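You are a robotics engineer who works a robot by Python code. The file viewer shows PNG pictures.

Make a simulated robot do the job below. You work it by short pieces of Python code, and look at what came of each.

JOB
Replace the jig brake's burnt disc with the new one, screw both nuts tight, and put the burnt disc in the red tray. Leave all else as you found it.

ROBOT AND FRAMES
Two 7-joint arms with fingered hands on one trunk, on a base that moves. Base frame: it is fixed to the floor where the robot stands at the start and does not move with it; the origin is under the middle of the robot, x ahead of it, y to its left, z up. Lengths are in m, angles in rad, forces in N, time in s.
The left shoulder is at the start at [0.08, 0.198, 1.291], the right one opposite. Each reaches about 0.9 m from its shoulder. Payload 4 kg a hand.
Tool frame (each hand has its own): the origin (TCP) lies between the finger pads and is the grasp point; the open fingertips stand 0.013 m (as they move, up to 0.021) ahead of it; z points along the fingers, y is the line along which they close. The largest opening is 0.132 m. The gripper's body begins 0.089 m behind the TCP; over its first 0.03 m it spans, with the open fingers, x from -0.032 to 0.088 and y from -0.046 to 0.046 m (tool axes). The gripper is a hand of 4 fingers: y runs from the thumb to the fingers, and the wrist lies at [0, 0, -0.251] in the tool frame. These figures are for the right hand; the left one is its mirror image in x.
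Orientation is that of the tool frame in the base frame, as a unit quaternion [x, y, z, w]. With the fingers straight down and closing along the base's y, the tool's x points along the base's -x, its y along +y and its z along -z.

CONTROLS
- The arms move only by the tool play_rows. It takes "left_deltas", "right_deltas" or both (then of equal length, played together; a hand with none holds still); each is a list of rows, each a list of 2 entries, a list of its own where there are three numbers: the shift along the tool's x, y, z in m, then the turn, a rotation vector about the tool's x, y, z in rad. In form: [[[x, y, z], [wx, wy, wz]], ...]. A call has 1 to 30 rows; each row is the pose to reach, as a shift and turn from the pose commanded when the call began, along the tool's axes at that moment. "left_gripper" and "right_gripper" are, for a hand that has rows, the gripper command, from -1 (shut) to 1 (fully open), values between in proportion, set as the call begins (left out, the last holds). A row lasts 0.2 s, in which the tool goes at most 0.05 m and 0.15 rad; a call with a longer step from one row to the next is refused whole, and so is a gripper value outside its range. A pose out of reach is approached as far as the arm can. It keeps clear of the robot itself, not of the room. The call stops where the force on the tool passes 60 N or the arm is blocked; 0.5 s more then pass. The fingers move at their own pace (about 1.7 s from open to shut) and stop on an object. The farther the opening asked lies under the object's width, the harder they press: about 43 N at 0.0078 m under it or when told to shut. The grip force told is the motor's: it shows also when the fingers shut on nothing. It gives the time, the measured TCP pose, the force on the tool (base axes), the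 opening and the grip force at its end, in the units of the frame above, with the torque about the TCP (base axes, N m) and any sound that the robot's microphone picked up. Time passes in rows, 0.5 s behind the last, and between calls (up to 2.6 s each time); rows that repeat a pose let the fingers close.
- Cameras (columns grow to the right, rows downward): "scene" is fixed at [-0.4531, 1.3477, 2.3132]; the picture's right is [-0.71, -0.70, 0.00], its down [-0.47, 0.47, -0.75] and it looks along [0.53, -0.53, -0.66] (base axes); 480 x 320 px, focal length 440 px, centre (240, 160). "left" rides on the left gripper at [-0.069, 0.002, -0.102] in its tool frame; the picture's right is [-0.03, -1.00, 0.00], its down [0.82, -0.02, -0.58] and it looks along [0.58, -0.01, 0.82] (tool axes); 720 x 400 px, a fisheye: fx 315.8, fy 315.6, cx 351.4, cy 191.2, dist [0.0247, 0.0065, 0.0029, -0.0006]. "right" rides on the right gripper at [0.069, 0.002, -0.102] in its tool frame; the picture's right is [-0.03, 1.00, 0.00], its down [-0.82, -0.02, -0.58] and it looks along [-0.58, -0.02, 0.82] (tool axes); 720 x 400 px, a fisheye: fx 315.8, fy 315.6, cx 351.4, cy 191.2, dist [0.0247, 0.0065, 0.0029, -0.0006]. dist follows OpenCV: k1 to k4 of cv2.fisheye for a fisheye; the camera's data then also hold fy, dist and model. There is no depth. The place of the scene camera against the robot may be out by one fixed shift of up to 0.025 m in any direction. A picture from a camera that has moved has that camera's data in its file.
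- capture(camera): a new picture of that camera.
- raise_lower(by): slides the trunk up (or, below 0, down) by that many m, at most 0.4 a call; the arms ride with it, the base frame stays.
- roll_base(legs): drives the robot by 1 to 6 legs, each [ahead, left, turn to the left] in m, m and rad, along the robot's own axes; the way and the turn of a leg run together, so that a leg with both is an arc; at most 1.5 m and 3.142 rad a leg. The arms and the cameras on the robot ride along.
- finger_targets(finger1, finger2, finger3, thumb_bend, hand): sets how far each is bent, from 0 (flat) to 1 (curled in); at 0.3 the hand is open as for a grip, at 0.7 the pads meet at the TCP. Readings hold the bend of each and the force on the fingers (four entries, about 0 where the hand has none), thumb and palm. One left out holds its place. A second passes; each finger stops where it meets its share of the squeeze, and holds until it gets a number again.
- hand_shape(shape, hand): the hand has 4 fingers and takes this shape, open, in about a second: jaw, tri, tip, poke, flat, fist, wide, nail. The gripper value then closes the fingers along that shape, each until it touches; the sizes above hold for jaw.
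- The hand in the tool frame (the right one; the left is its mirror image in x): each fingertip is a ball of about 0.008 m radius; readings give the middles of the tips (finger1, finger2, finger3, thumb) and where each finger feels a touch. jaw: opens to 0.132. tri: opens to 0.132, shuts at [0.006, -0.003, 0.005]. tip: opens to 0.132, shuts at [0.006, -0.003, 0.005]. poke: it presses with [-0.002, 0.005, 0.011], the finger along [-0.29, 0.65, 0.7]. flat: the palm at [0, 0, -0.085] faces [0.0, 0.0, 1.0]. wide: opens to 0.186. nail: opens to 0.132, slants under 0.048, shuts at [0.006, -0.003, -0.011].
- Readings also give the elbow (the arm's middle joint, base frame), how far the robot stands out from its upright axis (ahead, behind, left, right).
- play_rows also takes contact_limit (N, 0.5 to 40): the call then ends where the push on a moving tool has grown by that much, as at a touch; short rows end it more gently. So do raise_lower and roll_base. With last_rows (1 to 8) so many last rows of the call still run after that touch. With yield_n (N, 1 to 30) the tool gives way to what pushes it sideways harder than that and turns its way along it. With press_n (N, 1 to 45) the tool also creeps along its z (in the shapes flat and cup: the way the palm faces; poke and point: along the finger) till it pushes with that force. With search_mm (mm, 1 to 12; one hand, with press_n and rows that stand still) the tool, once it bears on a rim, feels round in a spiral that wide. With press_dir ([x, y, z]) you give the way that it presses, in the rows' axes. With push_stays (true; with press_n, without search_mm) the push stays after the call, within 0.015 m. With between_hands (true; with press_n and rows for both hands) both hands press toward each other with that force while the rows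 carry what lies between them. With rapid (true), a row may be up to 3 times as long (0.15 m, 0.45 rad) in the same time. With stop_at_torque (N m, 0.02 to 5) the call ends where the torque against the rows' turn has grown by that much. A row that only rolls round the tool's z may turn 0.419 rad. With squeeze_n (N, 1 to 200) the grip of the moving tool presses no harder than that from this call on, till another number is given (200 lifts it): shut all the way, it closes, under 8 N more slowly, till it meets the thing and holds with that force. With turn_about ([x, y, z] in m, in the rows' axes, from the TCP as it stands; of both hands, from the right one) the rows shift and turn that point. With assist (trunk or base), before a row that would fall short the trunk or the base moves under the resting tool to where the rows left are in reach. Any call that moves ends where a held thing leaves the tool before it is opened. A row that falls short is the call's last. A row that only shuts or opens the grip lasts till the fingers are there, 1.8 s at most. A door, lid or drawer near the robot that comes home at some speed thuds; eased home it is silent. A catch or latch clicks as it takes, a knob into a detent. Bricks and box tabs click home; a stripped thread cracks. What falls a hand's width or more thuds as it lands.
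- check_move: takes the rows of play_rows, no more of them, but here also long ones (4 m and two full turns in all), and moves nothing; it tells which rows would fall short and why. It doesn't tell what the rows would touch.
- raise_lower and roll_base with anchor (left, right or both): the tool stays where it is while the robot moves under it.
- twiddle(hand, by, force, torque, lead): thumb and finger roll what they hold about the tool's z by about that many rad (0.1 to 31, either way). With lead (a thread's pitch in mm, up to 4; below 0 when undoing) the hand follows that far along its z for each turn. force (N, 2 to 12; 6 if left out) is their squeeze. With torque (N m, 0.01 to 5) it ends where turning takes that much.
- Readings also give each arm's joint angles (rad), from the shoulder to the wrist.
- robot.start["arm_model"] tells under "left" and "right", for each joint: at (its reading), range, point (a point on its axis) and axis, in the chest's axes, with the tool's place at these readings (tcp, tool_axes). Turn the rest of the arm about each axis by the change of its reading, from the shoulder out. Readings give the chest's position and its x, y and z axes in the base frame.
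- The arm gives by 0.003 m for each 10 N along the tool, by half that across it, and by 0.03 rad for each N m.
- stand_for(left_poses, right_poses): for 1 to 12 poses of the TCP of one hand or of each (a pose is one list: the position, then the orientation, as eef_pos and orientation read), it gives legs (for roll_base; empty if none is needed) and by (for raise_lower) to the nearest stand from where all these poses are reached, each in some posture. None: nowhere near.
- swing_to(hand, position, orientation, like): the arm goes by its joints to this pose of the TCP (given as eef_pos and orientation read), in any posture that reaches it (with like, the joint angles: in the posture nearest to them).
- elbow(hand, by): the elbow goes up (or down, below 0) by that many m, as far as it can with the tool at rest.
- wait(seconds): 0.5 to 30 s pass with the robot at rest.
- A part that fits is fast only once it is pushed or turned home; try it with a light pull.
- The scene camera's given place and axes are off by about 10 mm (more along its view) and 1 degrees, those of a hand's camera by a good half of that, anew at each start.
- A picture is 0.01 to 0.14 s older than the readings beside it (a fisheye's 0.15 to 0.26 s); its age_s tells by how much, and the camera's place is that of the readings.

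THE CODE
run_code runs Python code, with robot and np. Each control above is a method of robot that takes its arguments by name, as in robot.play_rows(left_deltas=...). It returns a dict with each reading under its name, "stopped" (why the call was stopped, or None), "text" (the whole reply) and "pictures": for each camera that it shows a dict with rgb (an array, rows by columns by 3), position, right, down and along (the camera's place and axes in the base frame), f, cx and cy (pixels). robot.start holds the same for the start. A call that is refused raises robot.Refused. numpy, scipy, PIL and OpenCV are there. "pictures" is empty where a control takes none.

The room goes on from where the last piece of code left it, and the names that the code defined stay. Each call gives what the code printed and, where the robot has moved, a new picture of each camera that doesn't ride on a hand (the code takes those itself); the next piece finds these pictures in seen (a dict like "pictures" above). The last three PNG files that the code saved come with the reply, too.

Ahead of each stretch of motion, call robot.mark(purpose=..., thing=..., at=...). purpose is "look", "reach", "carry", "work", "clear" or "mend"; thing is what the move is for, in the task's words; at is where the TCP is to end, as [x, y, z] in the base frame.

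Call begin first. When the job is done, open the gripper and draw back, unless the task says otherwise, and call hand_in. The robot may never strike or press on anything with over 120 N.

Request:
begin()

```text
The code runs in /workdir/runs/start0.
time: 0.0
left_eef_pos: [0.4217, 0.4752, 0.9809]
left_orientation: [-0.001, 1.0, -0.001, -0.001]
left_force: [0.0, 0.1, -0.5]
left_ft_torque: [0.03, -0.01, 0.05]
left_grip_width: 0.1319
left_grasp_force: 0.0
left_shape: jaw
left_bend: [0.3, 0.3, 0.3, 0.3]
left_finger forces: [0.0, 0.1, 0.0, 0.1, 0.0, 0.0]
left_fingertips: [[-0.0177, 0.0743, 0.0047], [0.0178, 0.0737, 0.0055], [0.0179, -0.0739, 0.0049], [-0.0187, -0.0747, 0.0046]]
left_joint angles: [0.682, -0.119, 1.464, 0.714, 1.847, 2.861, 2.735]
left_elbow: [0.1971, 0.2939, 1.1194]
right_eef_pos: [0.4512, 0.0794, 0.981]
right_orientation: [0.0, 1.0, -0.001, -0.002]
right_force: [0.1, -0.3, 0.5]
right_ft_torque: [0.02, -0.03, -0.02]
right_grip_width: 0.1319
right_grasp_force: 0.0
right_shape: jaw
right_bend: [0.3, 0.3, 0.3, 0.3]
right_finger forces: [0.1, 0.0, 0.0, 0.0, 0.1, 0.0]
right_fingertips: [[0.0183, 0.0739, 0.0047], [-0.0177, 0.0737, 0.005], [-0.0182, -0.0737, 0.0041], [0.0173, -0.0741, 0.0056]]
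right_joint angles: [-0.642, 0.024, 1.328, 0.71, 1.845, 2.861, 0.916]
right_elbow: [0.2196, -0.0925, 1.1205]
trunk travel left (down, up): [-0.7, 0.14]
robot x, y, heading: [0.0019, 0.0028, -0.0]
stands out: [0.517, 0.275, 0.559, 0.291]
chest position: [0.0027, 0.0017, 1.2905]
chest axes: [[1.0, 0.0, -0.002], [0.0, 1.0, -0.0015], [0.002, 0.0015, 1.0]]
at 0 s; pictures: scene
```

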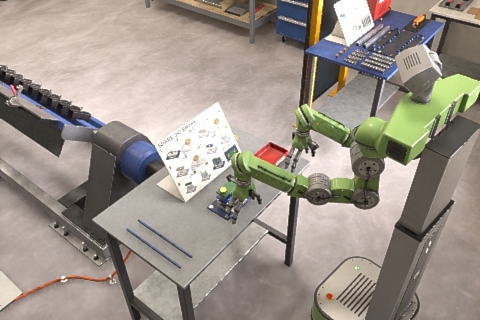

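```python
from PIL import Image
import numpy as np, json
print(robot.start.keys())
for k,v in robot.start.items():
    if k not in ('pictures','text'): print(k, v)
P={}
for c in ['scene','left','right']:
    r=robot.capture(camera=c)
    p=r['pictures'][c]; P[c]=p
    print(c,{k:(v if k!='rgb' else v.shape) for k,v in p.items()})
    im=Image.fromarray(p['rgb'].astype(np.uint8))
    im=im.resize((im.width*(3 if c=='scene' else 2),im.height*(3 if c=='scene' else 2)),Image.LANCZOS)
    im.save(f'{c}.png')
```

```text
dict_keys(['stopped', 'text', 'time', 'left_eef_pos', 'left_orientation', 'left_force', 'left_ft_torque', 'left_grip_width', 'left_grasp_force', 'left_shape', 'left_bend', 'left_finger forces', 'left_fingertips', 'left_joint angles', 'left_elbow', 'right_eef_pos', 'right_orientation', 'right_force', 'right_ft_torque', 'right_grip_width', 'right_grasp_force', 'right_shape', 'right_bend', 'right_finger forces', 'right_fingertips', 'right_joint angles', 'right_elbow', 'trunk travel left (down, up)', 'robot x, y, heading', 'stands out', 'chest position', 'chest axes', 'pictures', 'arm_model'])
stopped None
time 0.0
left_eef_pos [0.4217, 0.4752, 0.9809]
left_orientation [-0.001, 1.0, -0.001, -0.001]
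left_force [0.0, 0.1, -0.5]
left_ft_torque [0.03, -0.01, 0.05]
left_grip_width 0.1319
left_grasp_force 0.0
left_shape jaw
left_bend [0.3, 0.3, 0.3, 0.3]
left_finger forces [0.0, 0.1, 0.0, 0.1, 0.0, 0.0]
left_fingertips [[-0.0177, 0.0743, 0.0047], [0.0178, 0.0737, 0.0055], [0.0179, -0.0739, 0.0049], [-0.0187, -0.0747, 0.0046]]
left_joint angles [0.682, -0.119, 1.464, 0.714, 1.847, 2.861, 2.735]
left_elbow [0.1971, 0.2939, 1.1194]
right_eef_pos [0.4512, 0.0794, 0.981]
right_orientation [0.0, 1.0, -0.001, -0.002]
right_force [0.1, -0.3, 0.5]
right_ft_torque [0.02, -0.03, -0.02]
right_grip_width 0.1319
right_grasp_force 0.0
right_shape jaw
right_bend [0.3, 0.3, 0.3, 0.3]
right_finger forces [0.1, 0.0, 0.0, 0.0, 0.1, 0.0]
right_fingertips [[0.0183, 0.0739, 0.0047], [-0.0177, 0.0737, 0.005], [-0.0182, -0.0737, 0.0041], [0.0173, -0.0741, 0.0056]]
right_joint angles [-0.642, 0.024, 1.328, 0.71, 1.845, 2.861, 0.916]
right_elbow [0.2196, -0.0925, 1.1205]
trunk travel left (down, up) [-0.7, 0.14]
robot x, y, heading [0.0019, 0.0028, -0.0]
stands out [0.517, 0.275, 0.559, 0.291]
chest position [0.0027, 0.0017, 1.2905]
chest axes [[1.0, 0.0, -0.002], [0.0, 1.0, -0.0015], [0.002, 0.0015, 1.0]]
arm_model {'left': {'at': [0.68207, -0.11798, 1.4652, 0.71454, 1.84603, 2.86129, 2.73441], 'range': [[-1.8675, 1.8675], [-1.15192, 2.16421], [-0.45379, 1.65806], [0.03491, 2.56563], [-2.86234, 2.86234], [-2.86234, 2.86234], [-3.00197, 3.00197]], 'point': [[0.0772, 0.1955, 0.1006], [0.0774, 0.1956, 0.0006], [0.0624, 0.1834, -0.1662], [0.1957, 0.2917, -0.1679], [0.2757, 0.3567, -0.1534], [0.4176, 0.4719, -0.0551], [0.4178, 0.472, -0.1251]], 'axis': [[-0.002, -0.0015, 1.0], [0.6304, -0.7763, 0.0001], [0.6304, -0.7763, 0.0001], [0.6304, -0.7763, 0.0001], [-0.6836, -0.5553, -0.4736], [-0.7967, -0.3439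, 0.497], [-0.003, -0.002, 1.0]], 'slides': [False, False, False, False, False, False, False], 'tcp': [0.4183, 0.4724, -0.3065], 'tool_axes': [[-1.0, 0.0001, -0.003], [0.0001, 1.0, 0.002], [0.003, 0.002, -1.0]]}, 'right': {'at': [-0.64158, 0.02426, 1.32767, 0.70983, 1.84534, 2.86147, 0.9163], 'range': [[-1.8675, 1.8675], [-1.15192, 2.16421], [-0.45379, 1.65806], [0.03491, 2.56563], [-2.86234, 2.86234], [-2.86234, 2.86234], [-3.00197, 3.00197]], 'point': [[0.0772, -0.1996, 0.1001], [0.0774, -0.1994, 0.0], [0.081, -0.1967, -0.1679], [0.2186, -0.094, -0.1687], [0.3012, -0.0323, -0.1542], [0.4476, 0.0771, -0.0559], [0.4478, 0.0772, -0.1259]], 'axis': [[0.002, 0.0015, -1.0], [0.5985, -0.8011, 0.0], [0.5985, -0.8011, 0.0], [0.5985, -0.8011, 0.0], [0.7055, 0.5271, 0.4737], [0.5287, 0.688, -0.4971], [0.0031, 0.0021, -1.0]], 'slides': [False, False, False, False, False, False, False], 'tcp': [0.4483, 0.0776, -0.3073], 'tool_axes': [[-1.0, 0.0, -0.0031], [0.0, 1.0, 0.0021], [0.0031, 0.0021, -1.0]]}}
scene {'position': array([-0.4531,  1.3477,  2.3132]), 'right': array([-0.7104, -0.7038,  0.    ]), 'down': array([-0.4679,  0.4723, -0.747 ]), 'along': array([ 0.5257, -0.5307, -0.6648]), 'f': 439.6, 'cx': 240.0, 'cy': 160.0, 'age_s': 0.093, 'rgb': (320, 480, 3)}
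left {'position': array([0.4906, 0.478 , 1.0828]), 'right': array([ 0.0254, -0.9997,  0.0022]), 'down': array([-0.8156, -0.0195,  0.5783]), 'along': array([-0.5781, -0.0165, -0.8158]), 'f': 315.8, 'cx': 351.4, 'cy': 191.2, 'fy': 315.6, 'dist': array([ 0.0247,  0.0065,  0.0029, -0.0006]), 'model': 'fisheye', 'age_s': 0.209, 'rgb': (400, 720, 3)}
right {'position': array([0.3838, 0.0827, 1.0829]), 'right': array([ 2.490e-02,  9.997e-01, -4.000e-04]), 'down': array([ 0.8171, -0.0202,  0.5761]), 'along': array([ 0.5759, -0.0147, -0.8174]), 'f': 315.8, 'cx': 351.4, 'cy': 191.2, 'fy': 315.6, 'dist': array([ 0.0247,  0.0065,  0.0029, -0.0006]), 'model': 'fisheye', 'age_s': 0.166, 'rgb': (400, 720, 3)}
at 0 s; pictures: scene.png, left.png, right.png
```

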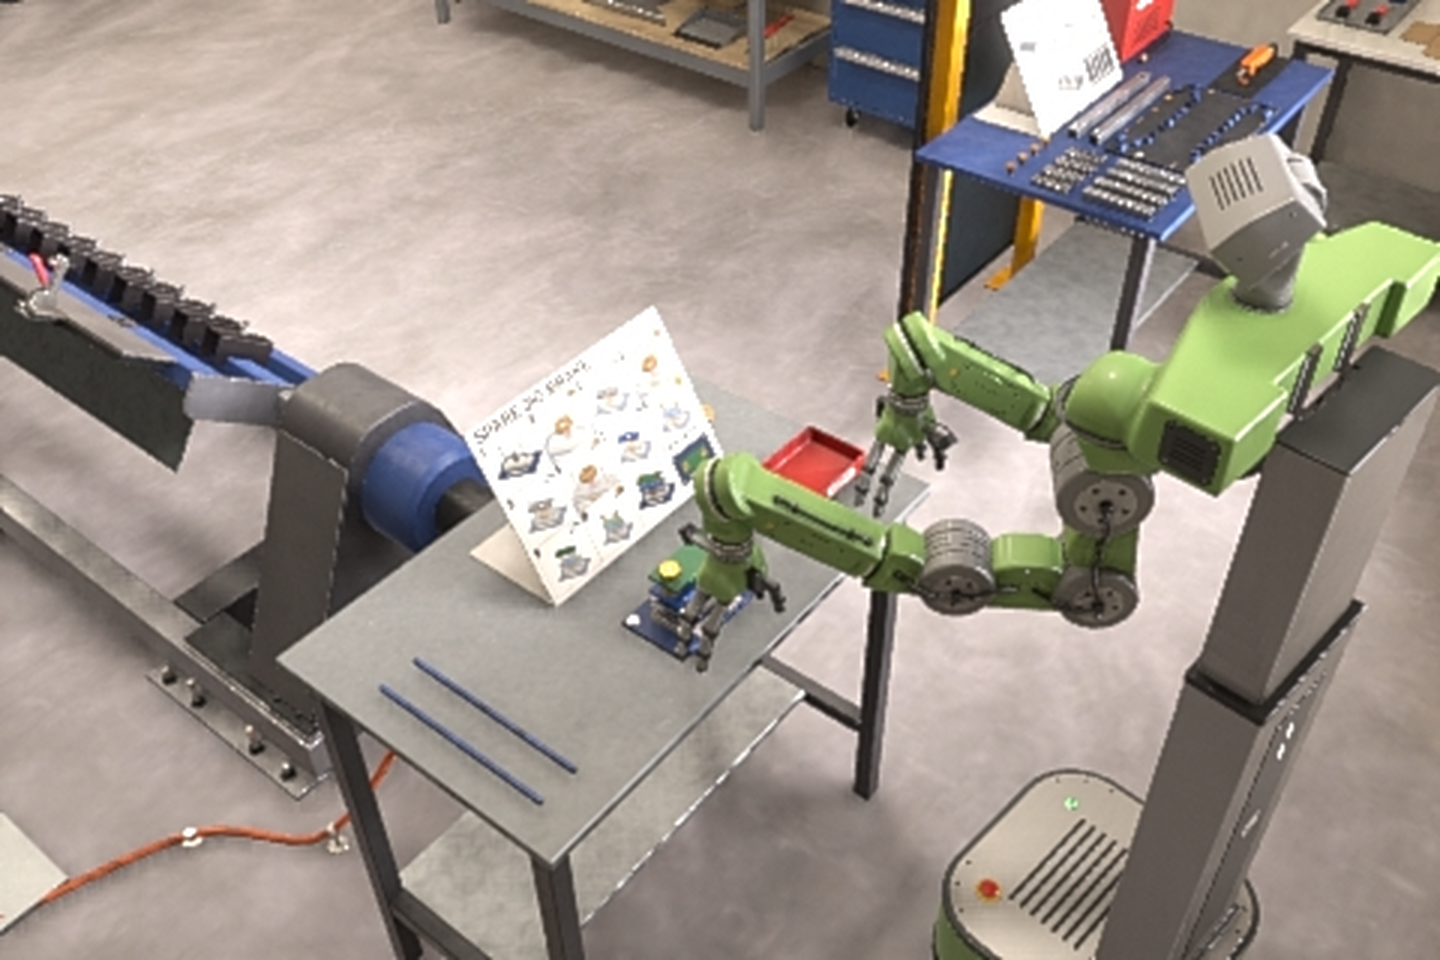

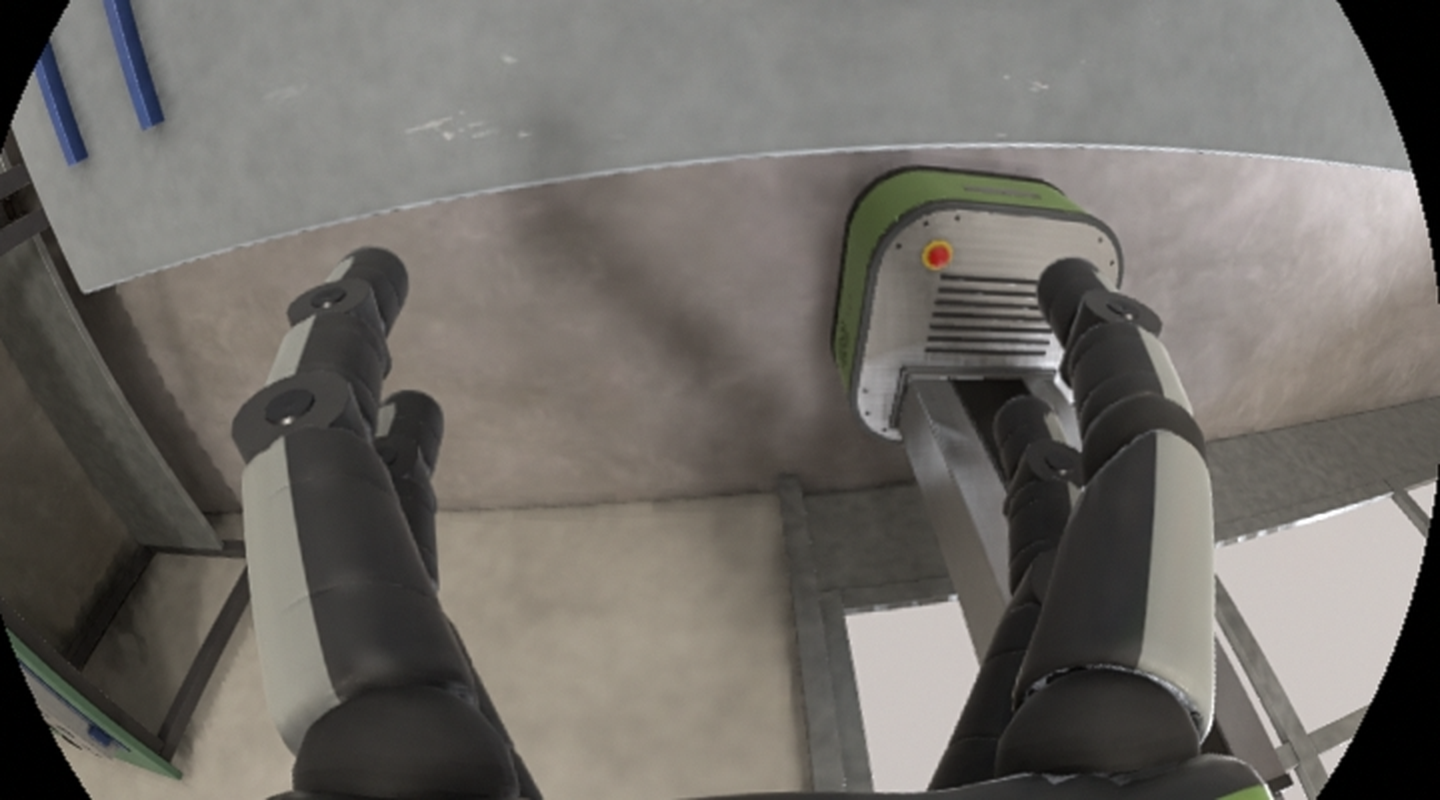

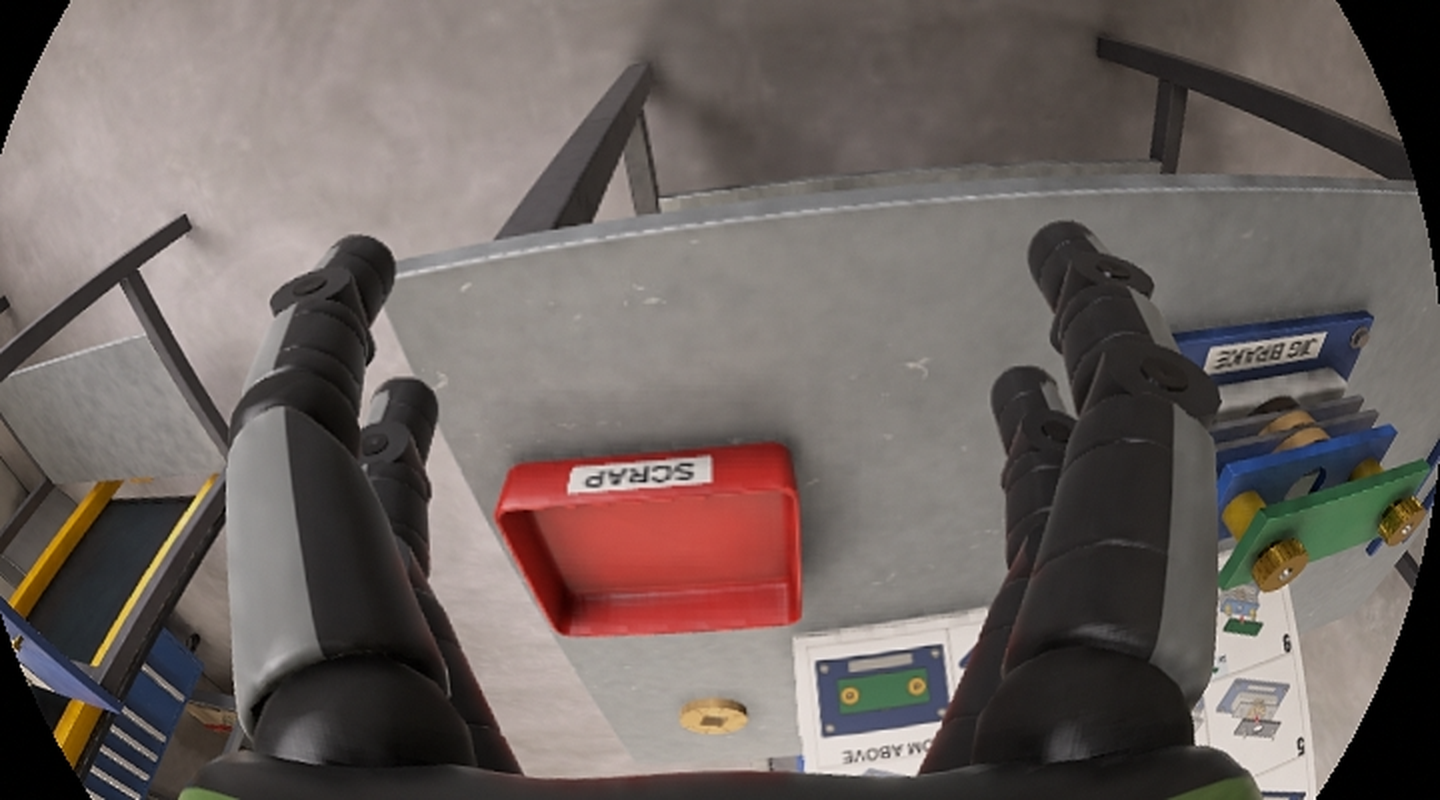

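```python
import cv2
def crop(p,box,s,name,rot=False):
    im=Image.fromarray(p['rgb'].astype(np.uint8)).crop(box)
    im=im.resize((int(im.width*s),int(im.height*s)),Image.BICUBIC)
    if rot: im=im.rotate(180)
    im.save(name)
crop(P['scene'],(145,90,305,230),8,'a.png')
crop(P['right'],(570,130,720,400),5,'b.png',True)
crop(P['right'],(320,280,520,400),6,'c.png',True)
```

```text
at 0 s; pictures: a.png, b.png, c.png
```

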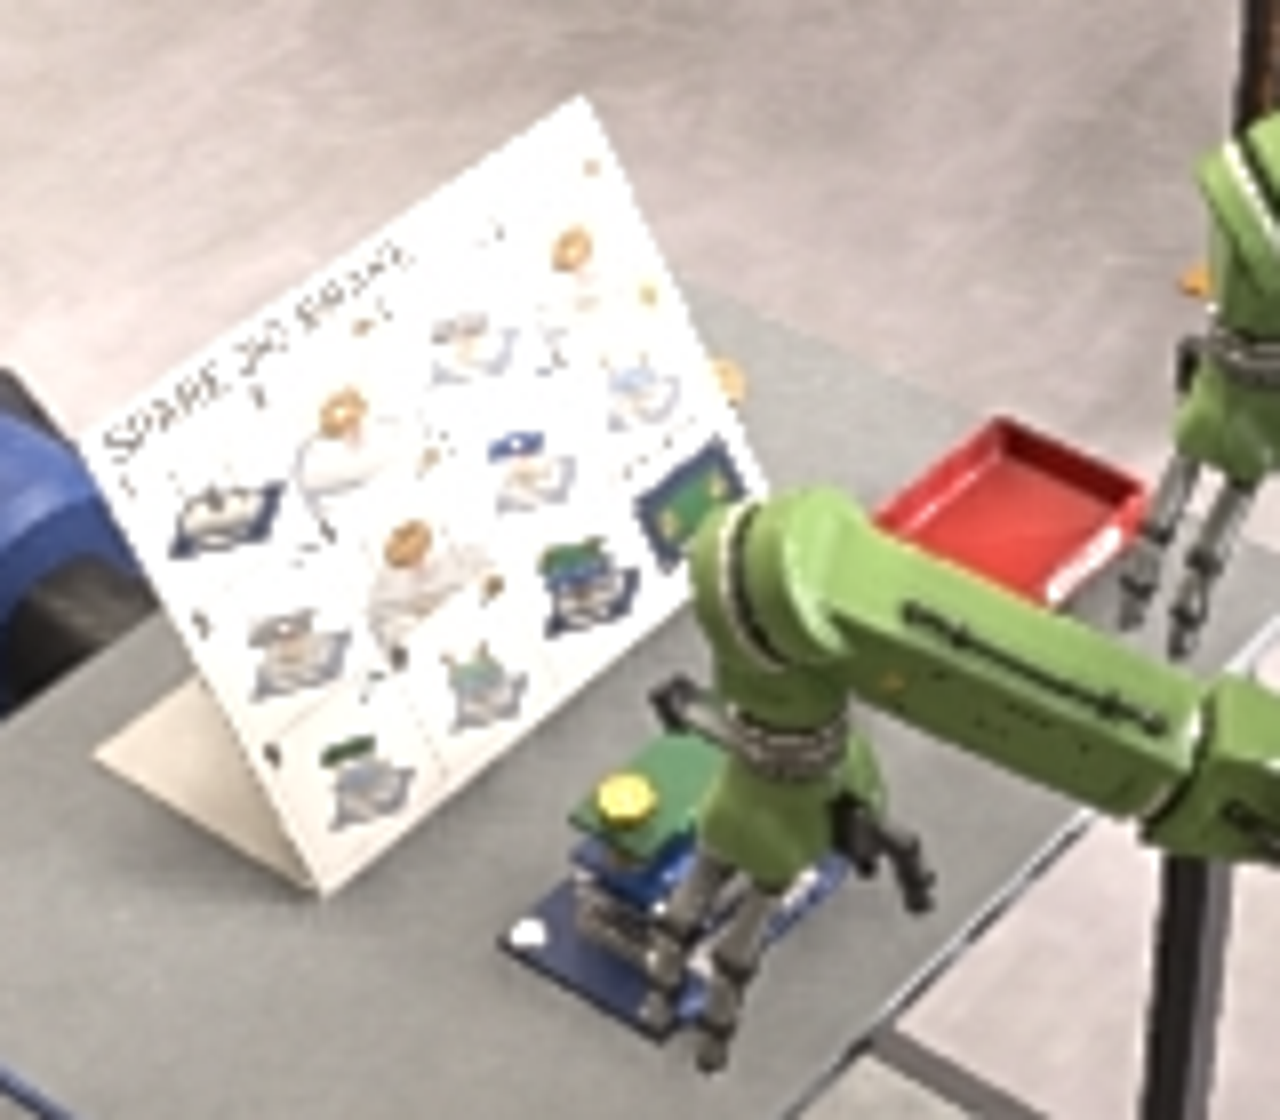

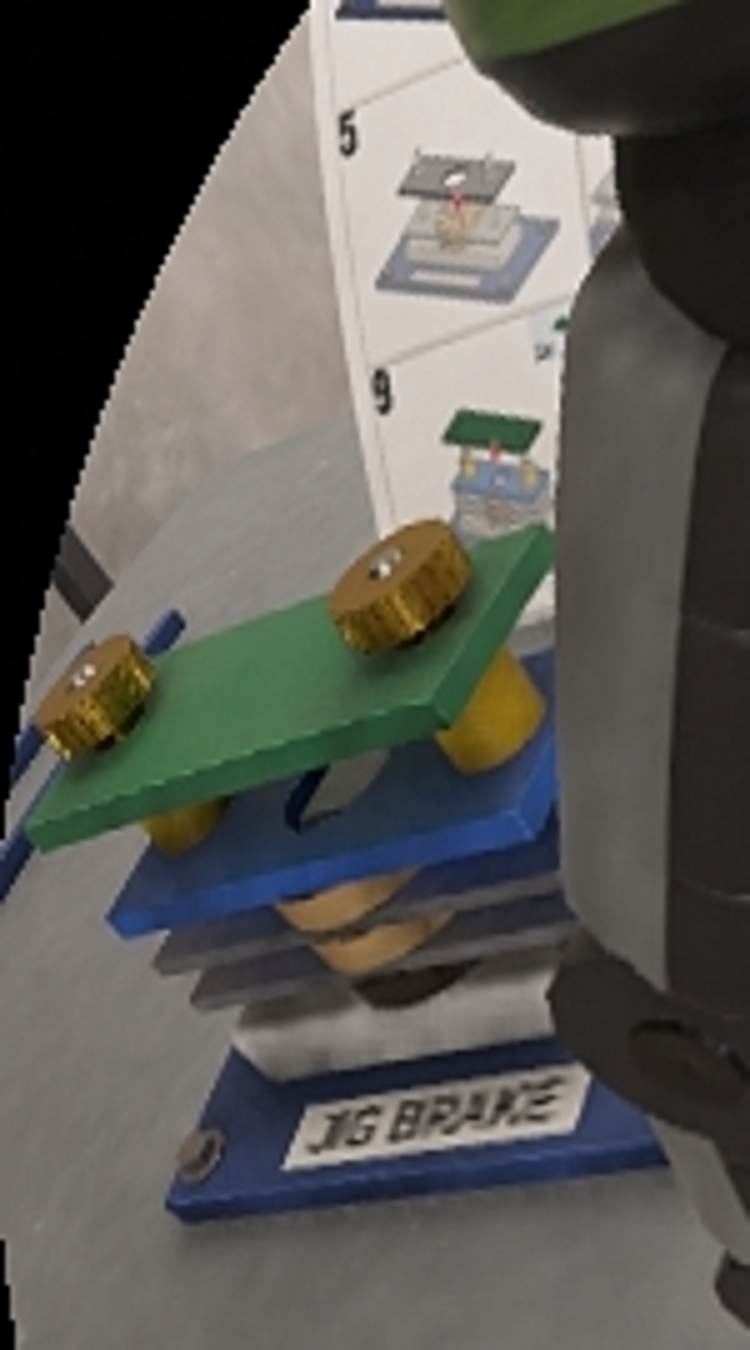

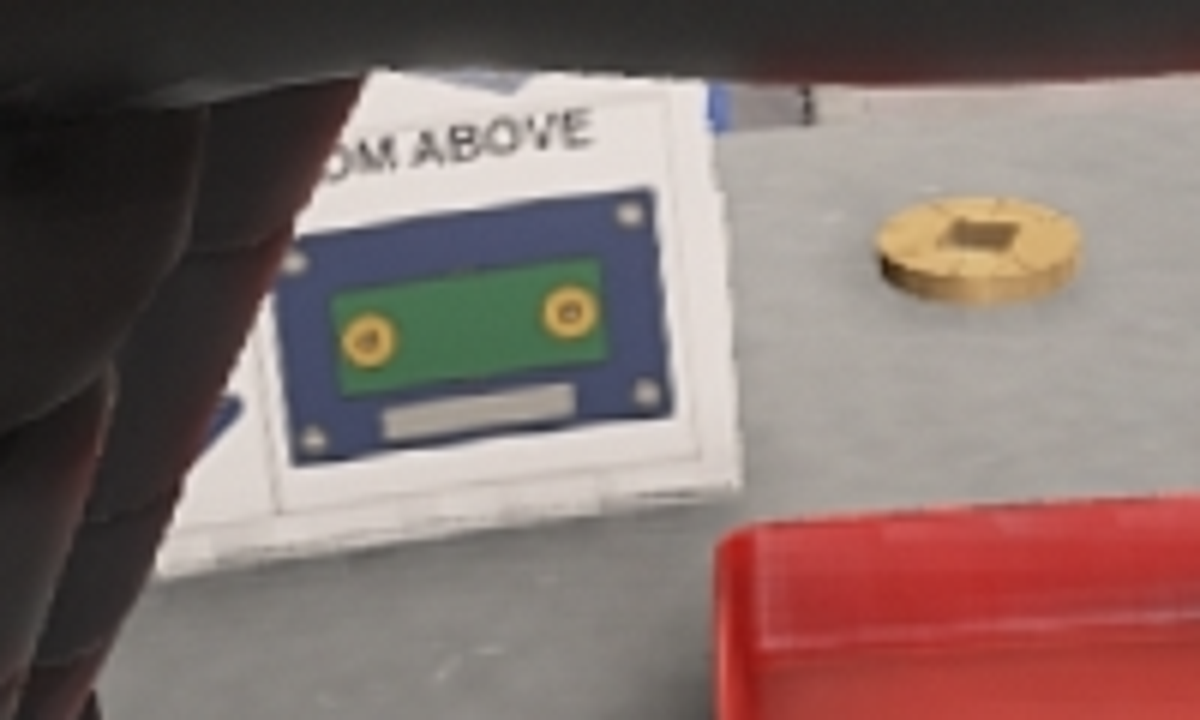

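```python
from scipy.spatial.transform import Rotation as Rot
from scipy.optimize import least_squares
def camR(p): return np.array([p['right'],p['down'],p['along']],float).T
def ray(p,u,v):
    R=camR(p)
    if p.get('model')=='fisheye':
        x=(u-p['cx'])/p['f']; y=(v-p['cy'])/p['fy']; td=np.hypot(x,y); k=p['dist']; t=td
        for _ in range(20):
            f=t*(1+k[0]*t**2+k[1]*t**4+k[2]*t**6+k[3]*t**8)-td
            df=1+3*k[0]*t**2+5*k[1]*t**4+7*k[2]*t**6+9*k[3]*t**8
            t-=f/df
        d=np.array([np.sin(t)*x/max(td,1e-9),np.sin(t)*y/max(td,1e-9),np.cos(t)])
    else:
        d=np.array([(u-p['cx'])/p['f'],(v-p['cy'])/p['f'],1.]); d/=np.linalg.norm(d)
    d=R@d
    return np.array(p['position'],float), d/np.linalg.norm(d)
def proj(p,X):
    X=np.atleast_2d(np.array(X,float)); c=(X-np.array(p['position']))@camR(p)
    if p.get('model')=='fisheye':
        r=np.hypot(c[:,0],c[:,1]); t=np.arctan2(r,c[:,2]); k=p['dist']
        td=t*(1+k[0]*t**2+k[1]*t**4+k[2]*t**6+k[3]*t**8)
        s=td/np.maximum(r,1e-12)
        return np.stack([p['cx']+p['f']*s*c[:,0],p['cy']+p['fy']*s*c[:,1]],1)
    return np.stack([p['cx']+p['f']*c[:,0]/c[:,2],p['cy']+p['f']*c[:,1]/c[:,2]],1)
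def onz(p,u,v,z):
    o,d=ray(p,u,v); return o+d*(z-o[2])/d[2]
def tri(obs):
    A=np.zeros((3,3));b=np.zeros(3);rs=[]
    for p,u,v in obs:
        o,d=ray(p,u,v);M=np.eye(3)-np.outer(d,d);A+=M;b+=M@o;rs.append((o,M))
    X=np.linalg.solve(A,b)
    return X,[round(float(np.linalg.norm(M@(X-o))),4) for o,M in rs]
np.set_printoptions(precision=4,suppress=True,linewidth=160)
S,L,R_=P['scene'],P['left'],P['right']
print('table corner',tri([(S,184.3,287.3),(L,42.5,146)]))
print('rod end',tri([(S,575/3,770/3),(L,152/2,125/2)]))
print('rod end2',tri([(S,541/3,802/3),(L,77/2,162/2)]))
print('nut left',tri([(S,145+626/8,90+793/8),(R_,720-84/5,400-678/5)]))
print('tray far right',tri([(S,145+1003/8,90+420/8),(R_,562/2,632/2)]))
print('tray near right',tri([(S,145+1148/8,90+485/8),(R_,498/2,512/2)]))
print('disc',tri([(S,145+725/8,90+378/8),(R_,714/2,718/2)]))
print('base corner',tri([(S,145+660/8,90+1035/8),(R_,720-168/5,400-1205/5)]))
# table edge by stereo of hands
for z in [0.72,0.75,0.78,0.8,0.82,0.85]:
    print(z,[onz(L,u/2,v/2,z)[:2] for u,v in [(85,292),(700,160),(1100,145)]],[onz(R_,u/2,v/2,z)[:2] for u,v in [(400,278),(800,212),(1300,188)]])
```

```text
table corner (array([0.3645, 0.8399, 0.8334]), [0.0111, 0.0111])
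rod end (array([0.451 , 0.7292, 0.8379]), [0.0122, 0.0122])
rod end2 (array([0.4427, 0.794 , 0.8395]), [0.0115, 0.0115])
nut left (array([0.5541, 0.443 , 0.9593]), [0.015, 0.015])
tray far right (array([0.6535, 0.0098, 0.9049]), [0.0091, 0.0091])
tray near right (array([0.538 , 0.0104, 0.9244]), [0.012, 0.012])
disc (array([0.8321, 0.0821, 0.8736]), [0.0045, 0.0045])
base corner (array([0.49  , 0.4885, 0.8488]), [0.0169, 0.0169])
0.72 [array([0.3185, 1.019 ]), array([0.392 , 0.4763]), array([0.4264, 0.2206])] [array([ 0.5478, -0.127 ]), array([0.5146, 0.1382]), array([0.4664, 0.5438])]
0.75 [array([0.3327, 0.9743]), array([0.4001, 0.4765]), array([0.4317, 0.2419])] [array([ 0.5342, -0.1096]), array([0.5038, 0.1336]), array([0.4596, 0.5057])]
0.78 [array([0.3469, 0.9295]), array([0.4083, 0.4766]), array([0.437 , 0.2631])] [array([ 0.5207, -0.0923]), array([0.493, 0.129]), array([0.4527, 0.4676])]
0.8 [array([0.3564, 0.8997]), array([0.4137, 0.4767]), array([0.4406, 0.2773])] [array([ 0.5116, -0.0807]), array([0.4858, 0.126 ]), array([0.4482, 0.4421])]
0.82 [array([0.3659, 0.8699]), array([0.4192, 0.4768]), array([0.4441, 0.2915])] [array([ 0.5026, -0.0692]), array([0.4786, 0.1229]), array([0.4436, 0.4167])]
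0.85 [array([0.3801, 0.8252]), array([0.4273, 0.4769]), array([0.4494, 0.3128])] [array([ 0.489 , -0.0519]), array([0.4678, 0.1183]), array([0.4368, 0.3786])]
at 0 s; pictures: none, as the robot has not moved
```

```python
ZT=0.845
print('base front (left cam)')
for z in [0.05,0.1,0.2,0.25,0.3]:
    print(z,[onz(L,u/2,v/2,z)[:2] for u,v in [(920,168),(1040,180),(940,203),(1060,212),(835,340),(855,400)]])
print('base in scene')
for z in [0.2,0.25,0.3]:
    print(z,[onz(S,u/3,v/3,z)[:2] for u,v in [(945,890),(960,850),(1030,785),(1075,770),(1255,915),(988,888)]], onz(L,937/2,256/2,z)[:2])
print('legs', onz(R_,640/2,66/2,0), onz(R_,1102/2,40/2,0))
for z in [0.2,0.25,0.3,0.35]: print('shelf',z,onz(R_,665/2,198/2,z),onz(R_,1150/2,160/2,z))
print('tray',[onz(R_,u/2,v/2,ZT) for u,v in [(512,465),(785,445)]],[onz(R_,u/2,v/2,ZT+0.04) for u,v in [(498,512),(795,488),(800,620),(562,634)]])
print('disc',[onz(R_,(520-u/6),(400-v/6),ZT+0.008) for u,v in [(877,240),(1083,240),(980,237)]])
print('placard',onz(R_,520-742/6,400-490/6,ZT),onz(R_,520-160/6,400-580/6,ZT),onz(S,145+325/8,90+895/8,ZT),onz(S,145+95/8,90+755/8,ZT))
print('baseplate',onz(R_,720-175/5,400-1222/5,ZT),onz(R_,720-660/5,400-1165/5,ZT))
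for z in [0.93,0.94,0.95,0.96]:
    print(z,onz(R_,703.2,264.4,z),onz(R_,643,287,z))
am=robot.start['arm_model']
def fk(hand,q,chest=None,axes=None):
    m=am[hand]; T=np.eye(4); pts=[]
    for i in range(7):
        a=np.array(m['axis'][i]);a/=np.linalg.norm(a);p=np.array(m['point'][i])
        pts.append((T@np.r_[p,1])[:3])
        Ri=Rot.from_rotvec(a*(q[i]-m['at'][i])).as_matrix()
        Ti=np.eye(4);Ti[:3,:3]=Ri;Ti[:3,3]=p-Ri@p
        T=T@Ti
    tcp=(T@np.r_[m['tcp'],1])[:3]; Rm=T[:3,:3]@np.array(m['tool_axes']).T
    return tcp,Rm,np.array(pts)
def Rdown(yaw): # yaw=0: start orientation
    return Rot.from_euler('z',yaw).as_matrix()@np.diag([-1.,1,-1])
def ik(hand,pos,Rm,q0):
    m=am[hand];lo,hi=np.array(m['range']).T
    def f(q):
        t,Rr,_=fk(hand,q)
        return np.r_[(t-pos)*10,Rot.from_matrix(Rm.T@Rr).as_rotvec()*2,0.002*(q-q0)]
    s=least_squares(f,np.clip(q0,lo+1e-4,hi-1e-4),bounds=(lo,hi))
    return s.x,np.linalg.norm(s.fun[:6])
q0=np.array(am['left']['at'])
for dz in [-0.25,-0.3,-0.35,-0.4,-0.45,-0.5,-0.55,-0.6]:
    row=[]
    for r in np.arange(0.2,0.72,0.03):
        q,e=ik('left',np.array([0.077+r,0.196,dz]),Rdown(-np.pi/2),np.array([0,-0.1,1.4,0.7,1.8,2.7,0.5]))
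        row.append('%.2f'%r if e<0.01 else ' -- ')
    print(dz,' '.join(row))
```

```text
base front (left cam)
0.05 [array([0.219 , 0.0957]), array([ 0.2235, -0.1429]), array([0.1584, 0.047 ]), array([ 0.1671, -0.2035]), array([-0.1342,  0.203 ]), array([-0.2787,  0.1387])]
0.1 [array([0.2322, 0.1142]), array([ 0.2364, -0.1129]), array([0.1745, 0.0678]), array([ 0.1827, -0.1705]), array([-0.1039,  0.2163]), array([-0.2415,  0.1551])]
0.2 [array([0.2585, 0.1513]), array([ 0.2623, -0.0527]), array([0.2066, 0.1096]), array([ 0.214 , -0.1045]), array([-0.0434,  0.2429]), array([-0.167,  0.188])]
0.25 [array([0.2716, 0.1698]), array([ 0.2752, -0.0227]), array([0.2227, 0.1304]), array([ 0.2297, -0.0715]), array([-0.0132,  0.2563]), array([-0.1297,  0.2044])]
0.3 [array([0.2848, 0.1883]), array([0.2881, 0.0074]), array([0.2388, 0.1513]), array([ 0.2454, -0.0385]), array([0.0171, 0.2696]), array([-0.0925,  0.2208])]
base in scene
0.2 [array([0.1571, 0.1605]), array([0.1877, 0.0758]), array([ 0.1789, -0.1331]), array([ 0.1372, -0.2232]), array([-0.2602, -0.1839]), array([0.1049, 0.1032])] [0.1184 0.0969]
0.25 [array([0.1427, 0.1886]), array([0.1725, 0.1059]), array([ 0.164 , -0.0981]), array([ 0.1232, -0.186 ]), array([-0.2648, -0.1477]), array([0.0917, 0.1327])] [0.1395 0.1185]
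0.3 [array([0.1282, 0.2167]), array([0.1574, 0.136 ]), array([ 0.149, -0.063]), array([ 0.1092, -0.1488]), array([-0.2693, -0.1115]), array([0.0785, 0.1621])] [0.1605 0.1401]
legs [ 0.5058 -0.0243  0.    ] [0.4102 0.8004 0.    ]
shelf 0.2 [0.677  0.0202 0.2   ] [0.5817 0.804  0.2   ]
shelf 0.25 [0.6604 0.0237 0.25  ] [0.5705 0.7631 0.25  ]
shelf 0.3 [0.6438 0.0272 0.3   ] [0.5593 0.7223 0.3   ]
shelf 0.35 [0.6272 0.0308 0.35  ] [0.5481 0.6814 0.35  ]
tray [array([ 0.6022, -0.0235,  0.845 ]), array([0.5907, 0.1185, 0.845 ])] [array([ 0.5959, -0.0197,  0.885 ]), array([0.5814, 0.1185, 0.885 ]), array([0.6876, 0.1296, 0.885 ]), array([ 0.7016, -0.0078,  0.885 ])]
disc [array([0.8922, 0.1074, 0.853 ]), array([0.89  , 0.0501, 0.853 ]), array([0.8926, 0.0787, 0.853 ])]
placard [0.7704 0.1358 0.845 ] [0.7517 0.2754 0.845 ] [0.682  0.5524 0.845 ] [0.8651 0.5755 0.845 ]
baseplate [0.5064 0.5042 0.845 ] [0.5264 0.3277 0.845 ]
0.93 [0.6274 0.5633 0.93  ] [0.6421 0.4292 0.93  ]
0.94 [0.6115 0.5319 0.94  ] [0.6252 0.4065 0.94  ]
0.95 [0.5955 0.5004 0.95  ] [0.6083 0.3839 0.95  ]
0.96 [0.5796 0.469  0.96  ] [0.5914 0.3612 0.96  ]
-0.25  --   --   --   --   --   --   --   --   --  0.47 0.50 0.53 0.56 0.59 0.62  --   --   -- 
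-0.3  --   --   --   --   --   --   --  0.41 0.44 0.47 0.50 0.53 0.56 0.59 0.62  --   --   -- 
-0.35  --  0.23 0.26 0.29 0.32 0.35 0.38 0.41 0.44 0.47 0.50 0.53 0.56 0.59 0.62  --   --   -- 
-0.4 0.20 0.23 0.26 0.29 0.32 0.35 0.38 0.41 0.44 0.47 0.50 0.53 0.56 0.59 0.62  --   --   -- 
-0.45 0.20 0.23 0.26 0.29 0.32 0.35 0.38 0.41 0.44 0.47 0.50 0.53 0.56 0.59  --   --   --   -- 
-0.5 0.20 0.23 0.26 0.29 0.32 0.35 0.38 0.41 0.44 0.47 0.50 0.53 0.56 0.59  --   --   --   -- 
-0.55 0.20 0.23 0.26 0.29 0.32 0.35 0.38 0.41 0.44 0.47 0.50 0.53 0.56  --   --   --   --   -- 
-0.6 0.20 0.23 0.26 0.29 0.32 0.35 0.38 0.41 0.44 0.47 0.50 0.53  --   --   --   --   --   --
at 0 s; pictures: none, as the robot has not moved
```

```python
LOG=[]; PIC={}
def show(r,hands=('left','right')):
    global last
    last=r
    print('t',r['time'],'stopped',r['stopped'])
    for h in hands:
        q=r[h+'_orientation']; Rm=Rot.from_quat(q).as_matrix()
        print(h,'pos',r[h+'_eef_pos'],'yaw %.3f'%np.arctan2(-Rm[1,0],-Rm[0,0]),'z',Rm[:,2],'F',r[h+'_force'],'T',r[h+'_ft_torque'],'w',r[h+'_grip_width'],'gf',r[h+'_grasp_force'],'ff',r[h+'_finger forces'],'q',r[h+'_joint angles'])
def cap(c,name,s=2,rot=False,save=True):
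    r=robot.capture(camera=c); p=dict(r['pictures'][c]); p['cam']=c
    if c!='scene':
        p['tcp']=np.array(r[c+'_eef_pos']); p['quat']=np.array(r[c+'_orientation']); p['tips']=np.array(r[c+'_fingertips'])
    PIC[name]=p
    if save:
        im=Image.fromarray(p['rgb'].astype(np.uint8)); im=im.resize((im.width*s,im.height*s),Image.BICUBIC)
        if rot: im=im.rotate(180)
        im.save(name+'.png')
    return p
for c in ['left','right']: cap(c,c[0]+'0',save=False)
robot.mark(purpose='reach',thing='the nuts of the jig brake',at=[0.56,0.37,1.07])
r=robot.raise_lower(by=0.09); show(r)
r=robot.roll_base(legs=[[0.125,0.25,0.085]]); show(r); print(r['robot x, y, heading'])
cap('right','r1');cap('left','l1')
```

```text
Traceback (most recent call last):
  File "code5", line 20, in <module>
    for c in ['left','right']: cap(c,c[0]+'0',save=False)
                               ~~~^^^^^^^^^^^^^^^^^^^^^^^
  File "code5", line 13, in cap
    p['tcp']=np.array(r[c+'_eef_pos']); p['quat']=np.array(r[c+'_orientation']); p['tips']=np.array(r[c+'_fingertips'])
                      ~^^^^^^^^^^^^^^
KeyError: 'left_eef_pos'
at 0 s; pictures: none, as the robot has not moved
```

```python
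print(robot.capture(camera='left').keys())
last=robot.start
def cap(c,name,s=2,rot=False,save=True):
    r=robot.capture(camera=c); p=dict(r['pictures'][c]); p['cam']=c
    if c!='scene':
        p['tcp']=np.array(last[c+'_eef_pos']); p['quat']=np.array(last[c+'_orientation']); p['tips']=np.array(last[c+'_fingertips'])
    PIC[name]=p
    if save:
        im=Image.fromarray(p['rgb'].astype(np.uint8)); im=im.resize((im.width*s,im.height*s),Image.BICUBIC)
        if rot: im=im.rotate(180)
        im.save(name+'.png')
    return p
for c in ['left','right']: cap(c,c[0]+'0',save=False)
robot.mark(purpose='reach',thing='the nuts of the jig brake',at=[0.56,0.37,1.07])
r=robot.raise_lower(by=0.09); show(r)
r=robot.roll_base(legs=[[0.125,0.25,0.085]]); show(r); print(r['robot x, y, heading'])
cap('right','r1');cap('left','l1')
```

```text
dict_keys(['stopped', 'text', 'taken', 'pictures'])
t 1.6 stopped None
left pos [0.4222, 0.4752, 1.071] yaw 0.002 z [-0.002 -0.002 -1.   ] F [-1.1, 0.3, -0.1] T [-0.01, 0.0, -0.02] w 0.1319 gf 0.1 ff [0.1, 0.0, 0.0, 0.1, 0.1, 0.0] q [0.681, -0.119, 1.489, 0.688, 1.855, 2.85, 2.745]
right pos [0.4519, 0.0807, 1.0696] yaw -0.000 z [-0.004 -0.004 -1.   ] F [-0.3, 0.3, -0.2] T [0.01, 0.01, 0.0] w 0.1319 gf 0.1 ff [0.0, 0.0, 0.0, 0.0, 0.0, 0.1] q [-0.642, 0.024, 1.353, 0.681, 1.862, 2.843, 0.934]
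t 4.3 stopped None
left pos [0.4956, 0.7619, 1.0702] yaw 0.084 z [-0.0019 -0.0021 -1.    ] F [-0.7, 0.0, 0.1] T [0.01, 0.0, 0.02] w 0.1319 gf 0.0 ff [0.1, 0.0, 0.0, 0.0, 0.0, 0.1] q [0.682, -0.12, 1.494, 0.686, 1.855, 2.852, 2.744]
right pos [0.5569, 0.3702, 1.071] yaw 0.086 z [-0.0038 -0.0042 -1.    ] F [-0.1, 0.7, 0.1] T [-0.01, 0.01, 0.02] w 0.1319 gf 0.0 ff [0.1, 0.1, 0.0, 0.1, 0.1, 0.0] q [-0.642, 0.019, 1.36, 0.677, 1.859, 2.847, 0.93]
[0.113, 0.2517, 0.084]
at 4 s; pictures: scene, r1.png, l1.png
```

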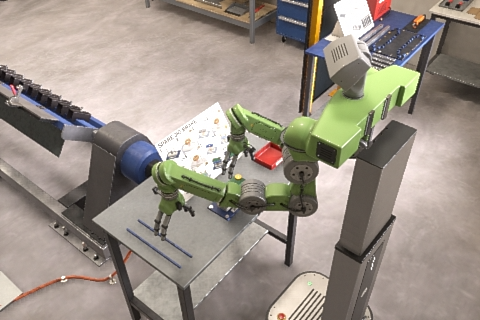

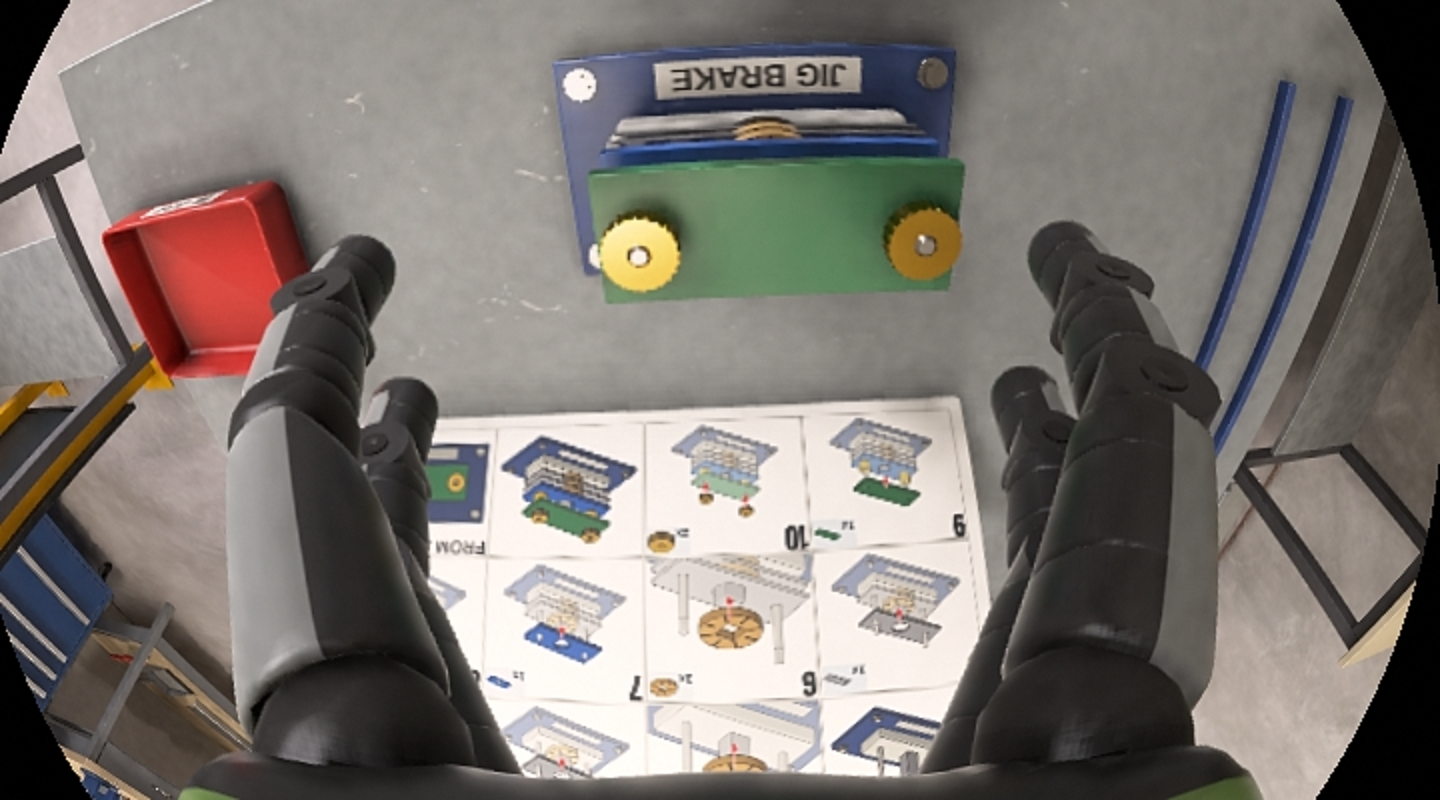

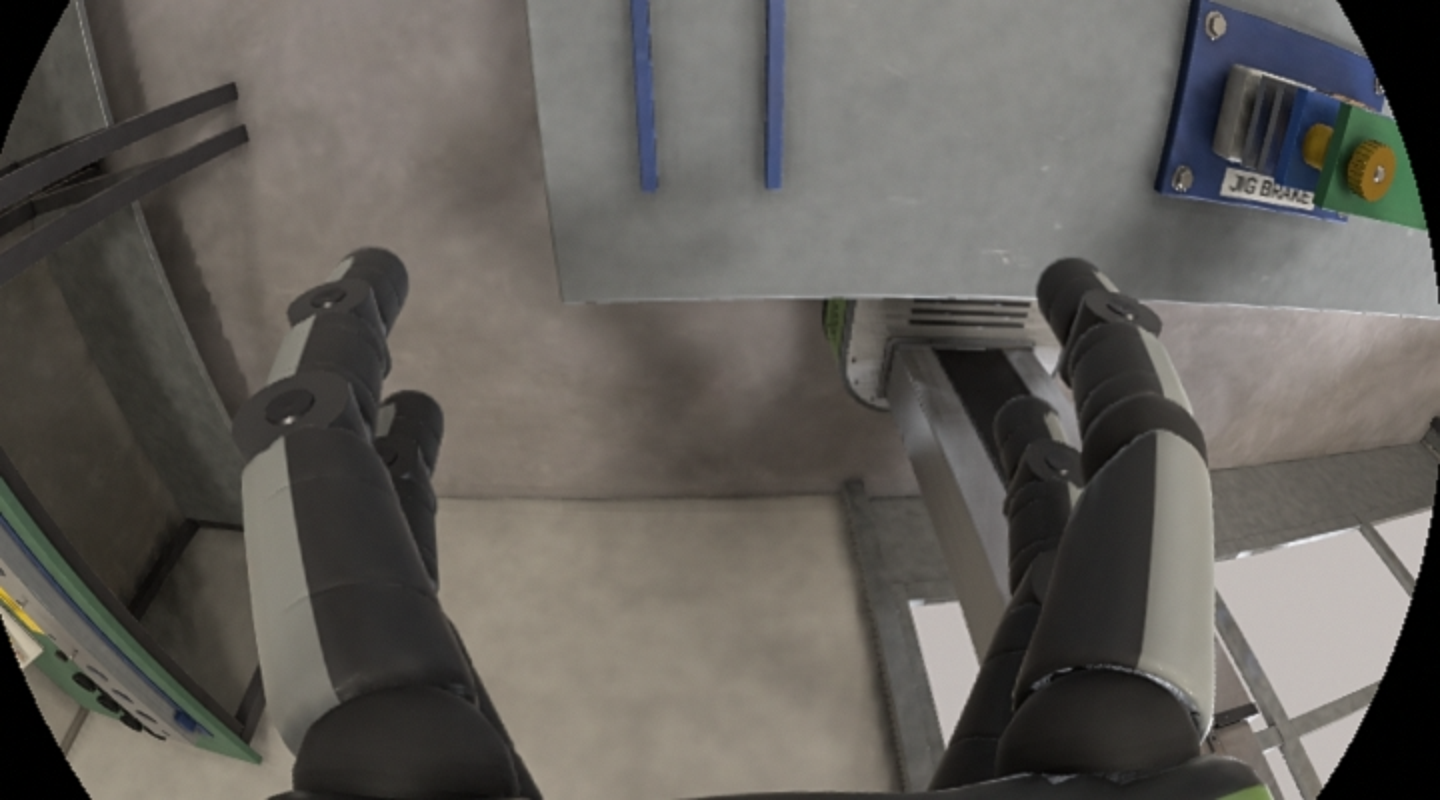

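```python
from PIL import ImageDraw
def cap(c,name,s=2,rot=False,save=True,n=4):
    ims=[]
    for i in range(n):
        r=robot.capture(camera=c); ims.append(r['pictures'][c]['rgb'].astype(float))
    p=dict(r['pictures'][c]); p['cam']=c; p['rgb']=np.mean(ims[1:] if n>1 else ims,0)
    if c!='scene':
        p['tcp']=np.array(last[c+'_eef_pos']); p['quat']=np.array(last[c+'_orientation']); p['tips']=np.array(last[c+'_fingertips'])
    PIC[name]=p
    if save:
        im=Image.fromarray(p['rgb'].astype(np.uint8)); im=im.resize((im.width*s,im.height*s),Image.BICUBIC)
        if rot: im=im.rotate(180)
        im.save(name+'.png')
    return p
def zoom(p,box,s,name,pts=None,step=10,gamma=1.0,lines=None):
    if isinstance(p,str): p=PIC[p]
    a=(255*(np.clip(p['rgb'],0,255)/255.)**gamma).astype(np.uint8)
    im=Image.fromarray(a).crop(box); im=im.resize((im.width*s,im.height*s),Image.BICUBIC)
    d=ImageDraw.Draw(im); f=lambda u,v:((u-box[0]+0.5)*s,(v-box[1]+0.5)*s)
    for u in range((box[0]//step+1)*step,box[2],step):
        x=f(u,0)[0]; d.line([x,0,x,8],fill=(0,255,255)); d.text((x-8,9),str(u),fill=(0,255,255))
    for v in range((box[1]//step+1)*step,box[3],step):
        y=f(0,v)[1]; d.line([0,y,8,y],fill=(0,255,255)); d.text((10,y-5),str(v),fill=(0,255,255))
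    if pts is not None:
        for u,v in pts:
            x,y=f(u,v); d.ellipse([x-2,y-2,x+2,y+2],fill=(255,0,255))
    if lines is not None:
        for ln in lines: d.line([f(u,v) for u,v in ln],fill=(255,0,255),width=1)
    im.save(name+'.png')
def uz(box,s,x,y): return (box[0]+x/s-0.5,box[1]+y/s-0.5)
cap('right','r1',save=False,n=6);cap('left','l1',save=False,n=6)
crop(PIC['r1'],(210,195,500,390),5,'a.png',True)
zoom('r1',(265,10,495,160),6,'b')
zoom('l1',(565,0,720,125),8,'c')
```

```text
at 4 s; pictures: a.png, b.png, c.png
```

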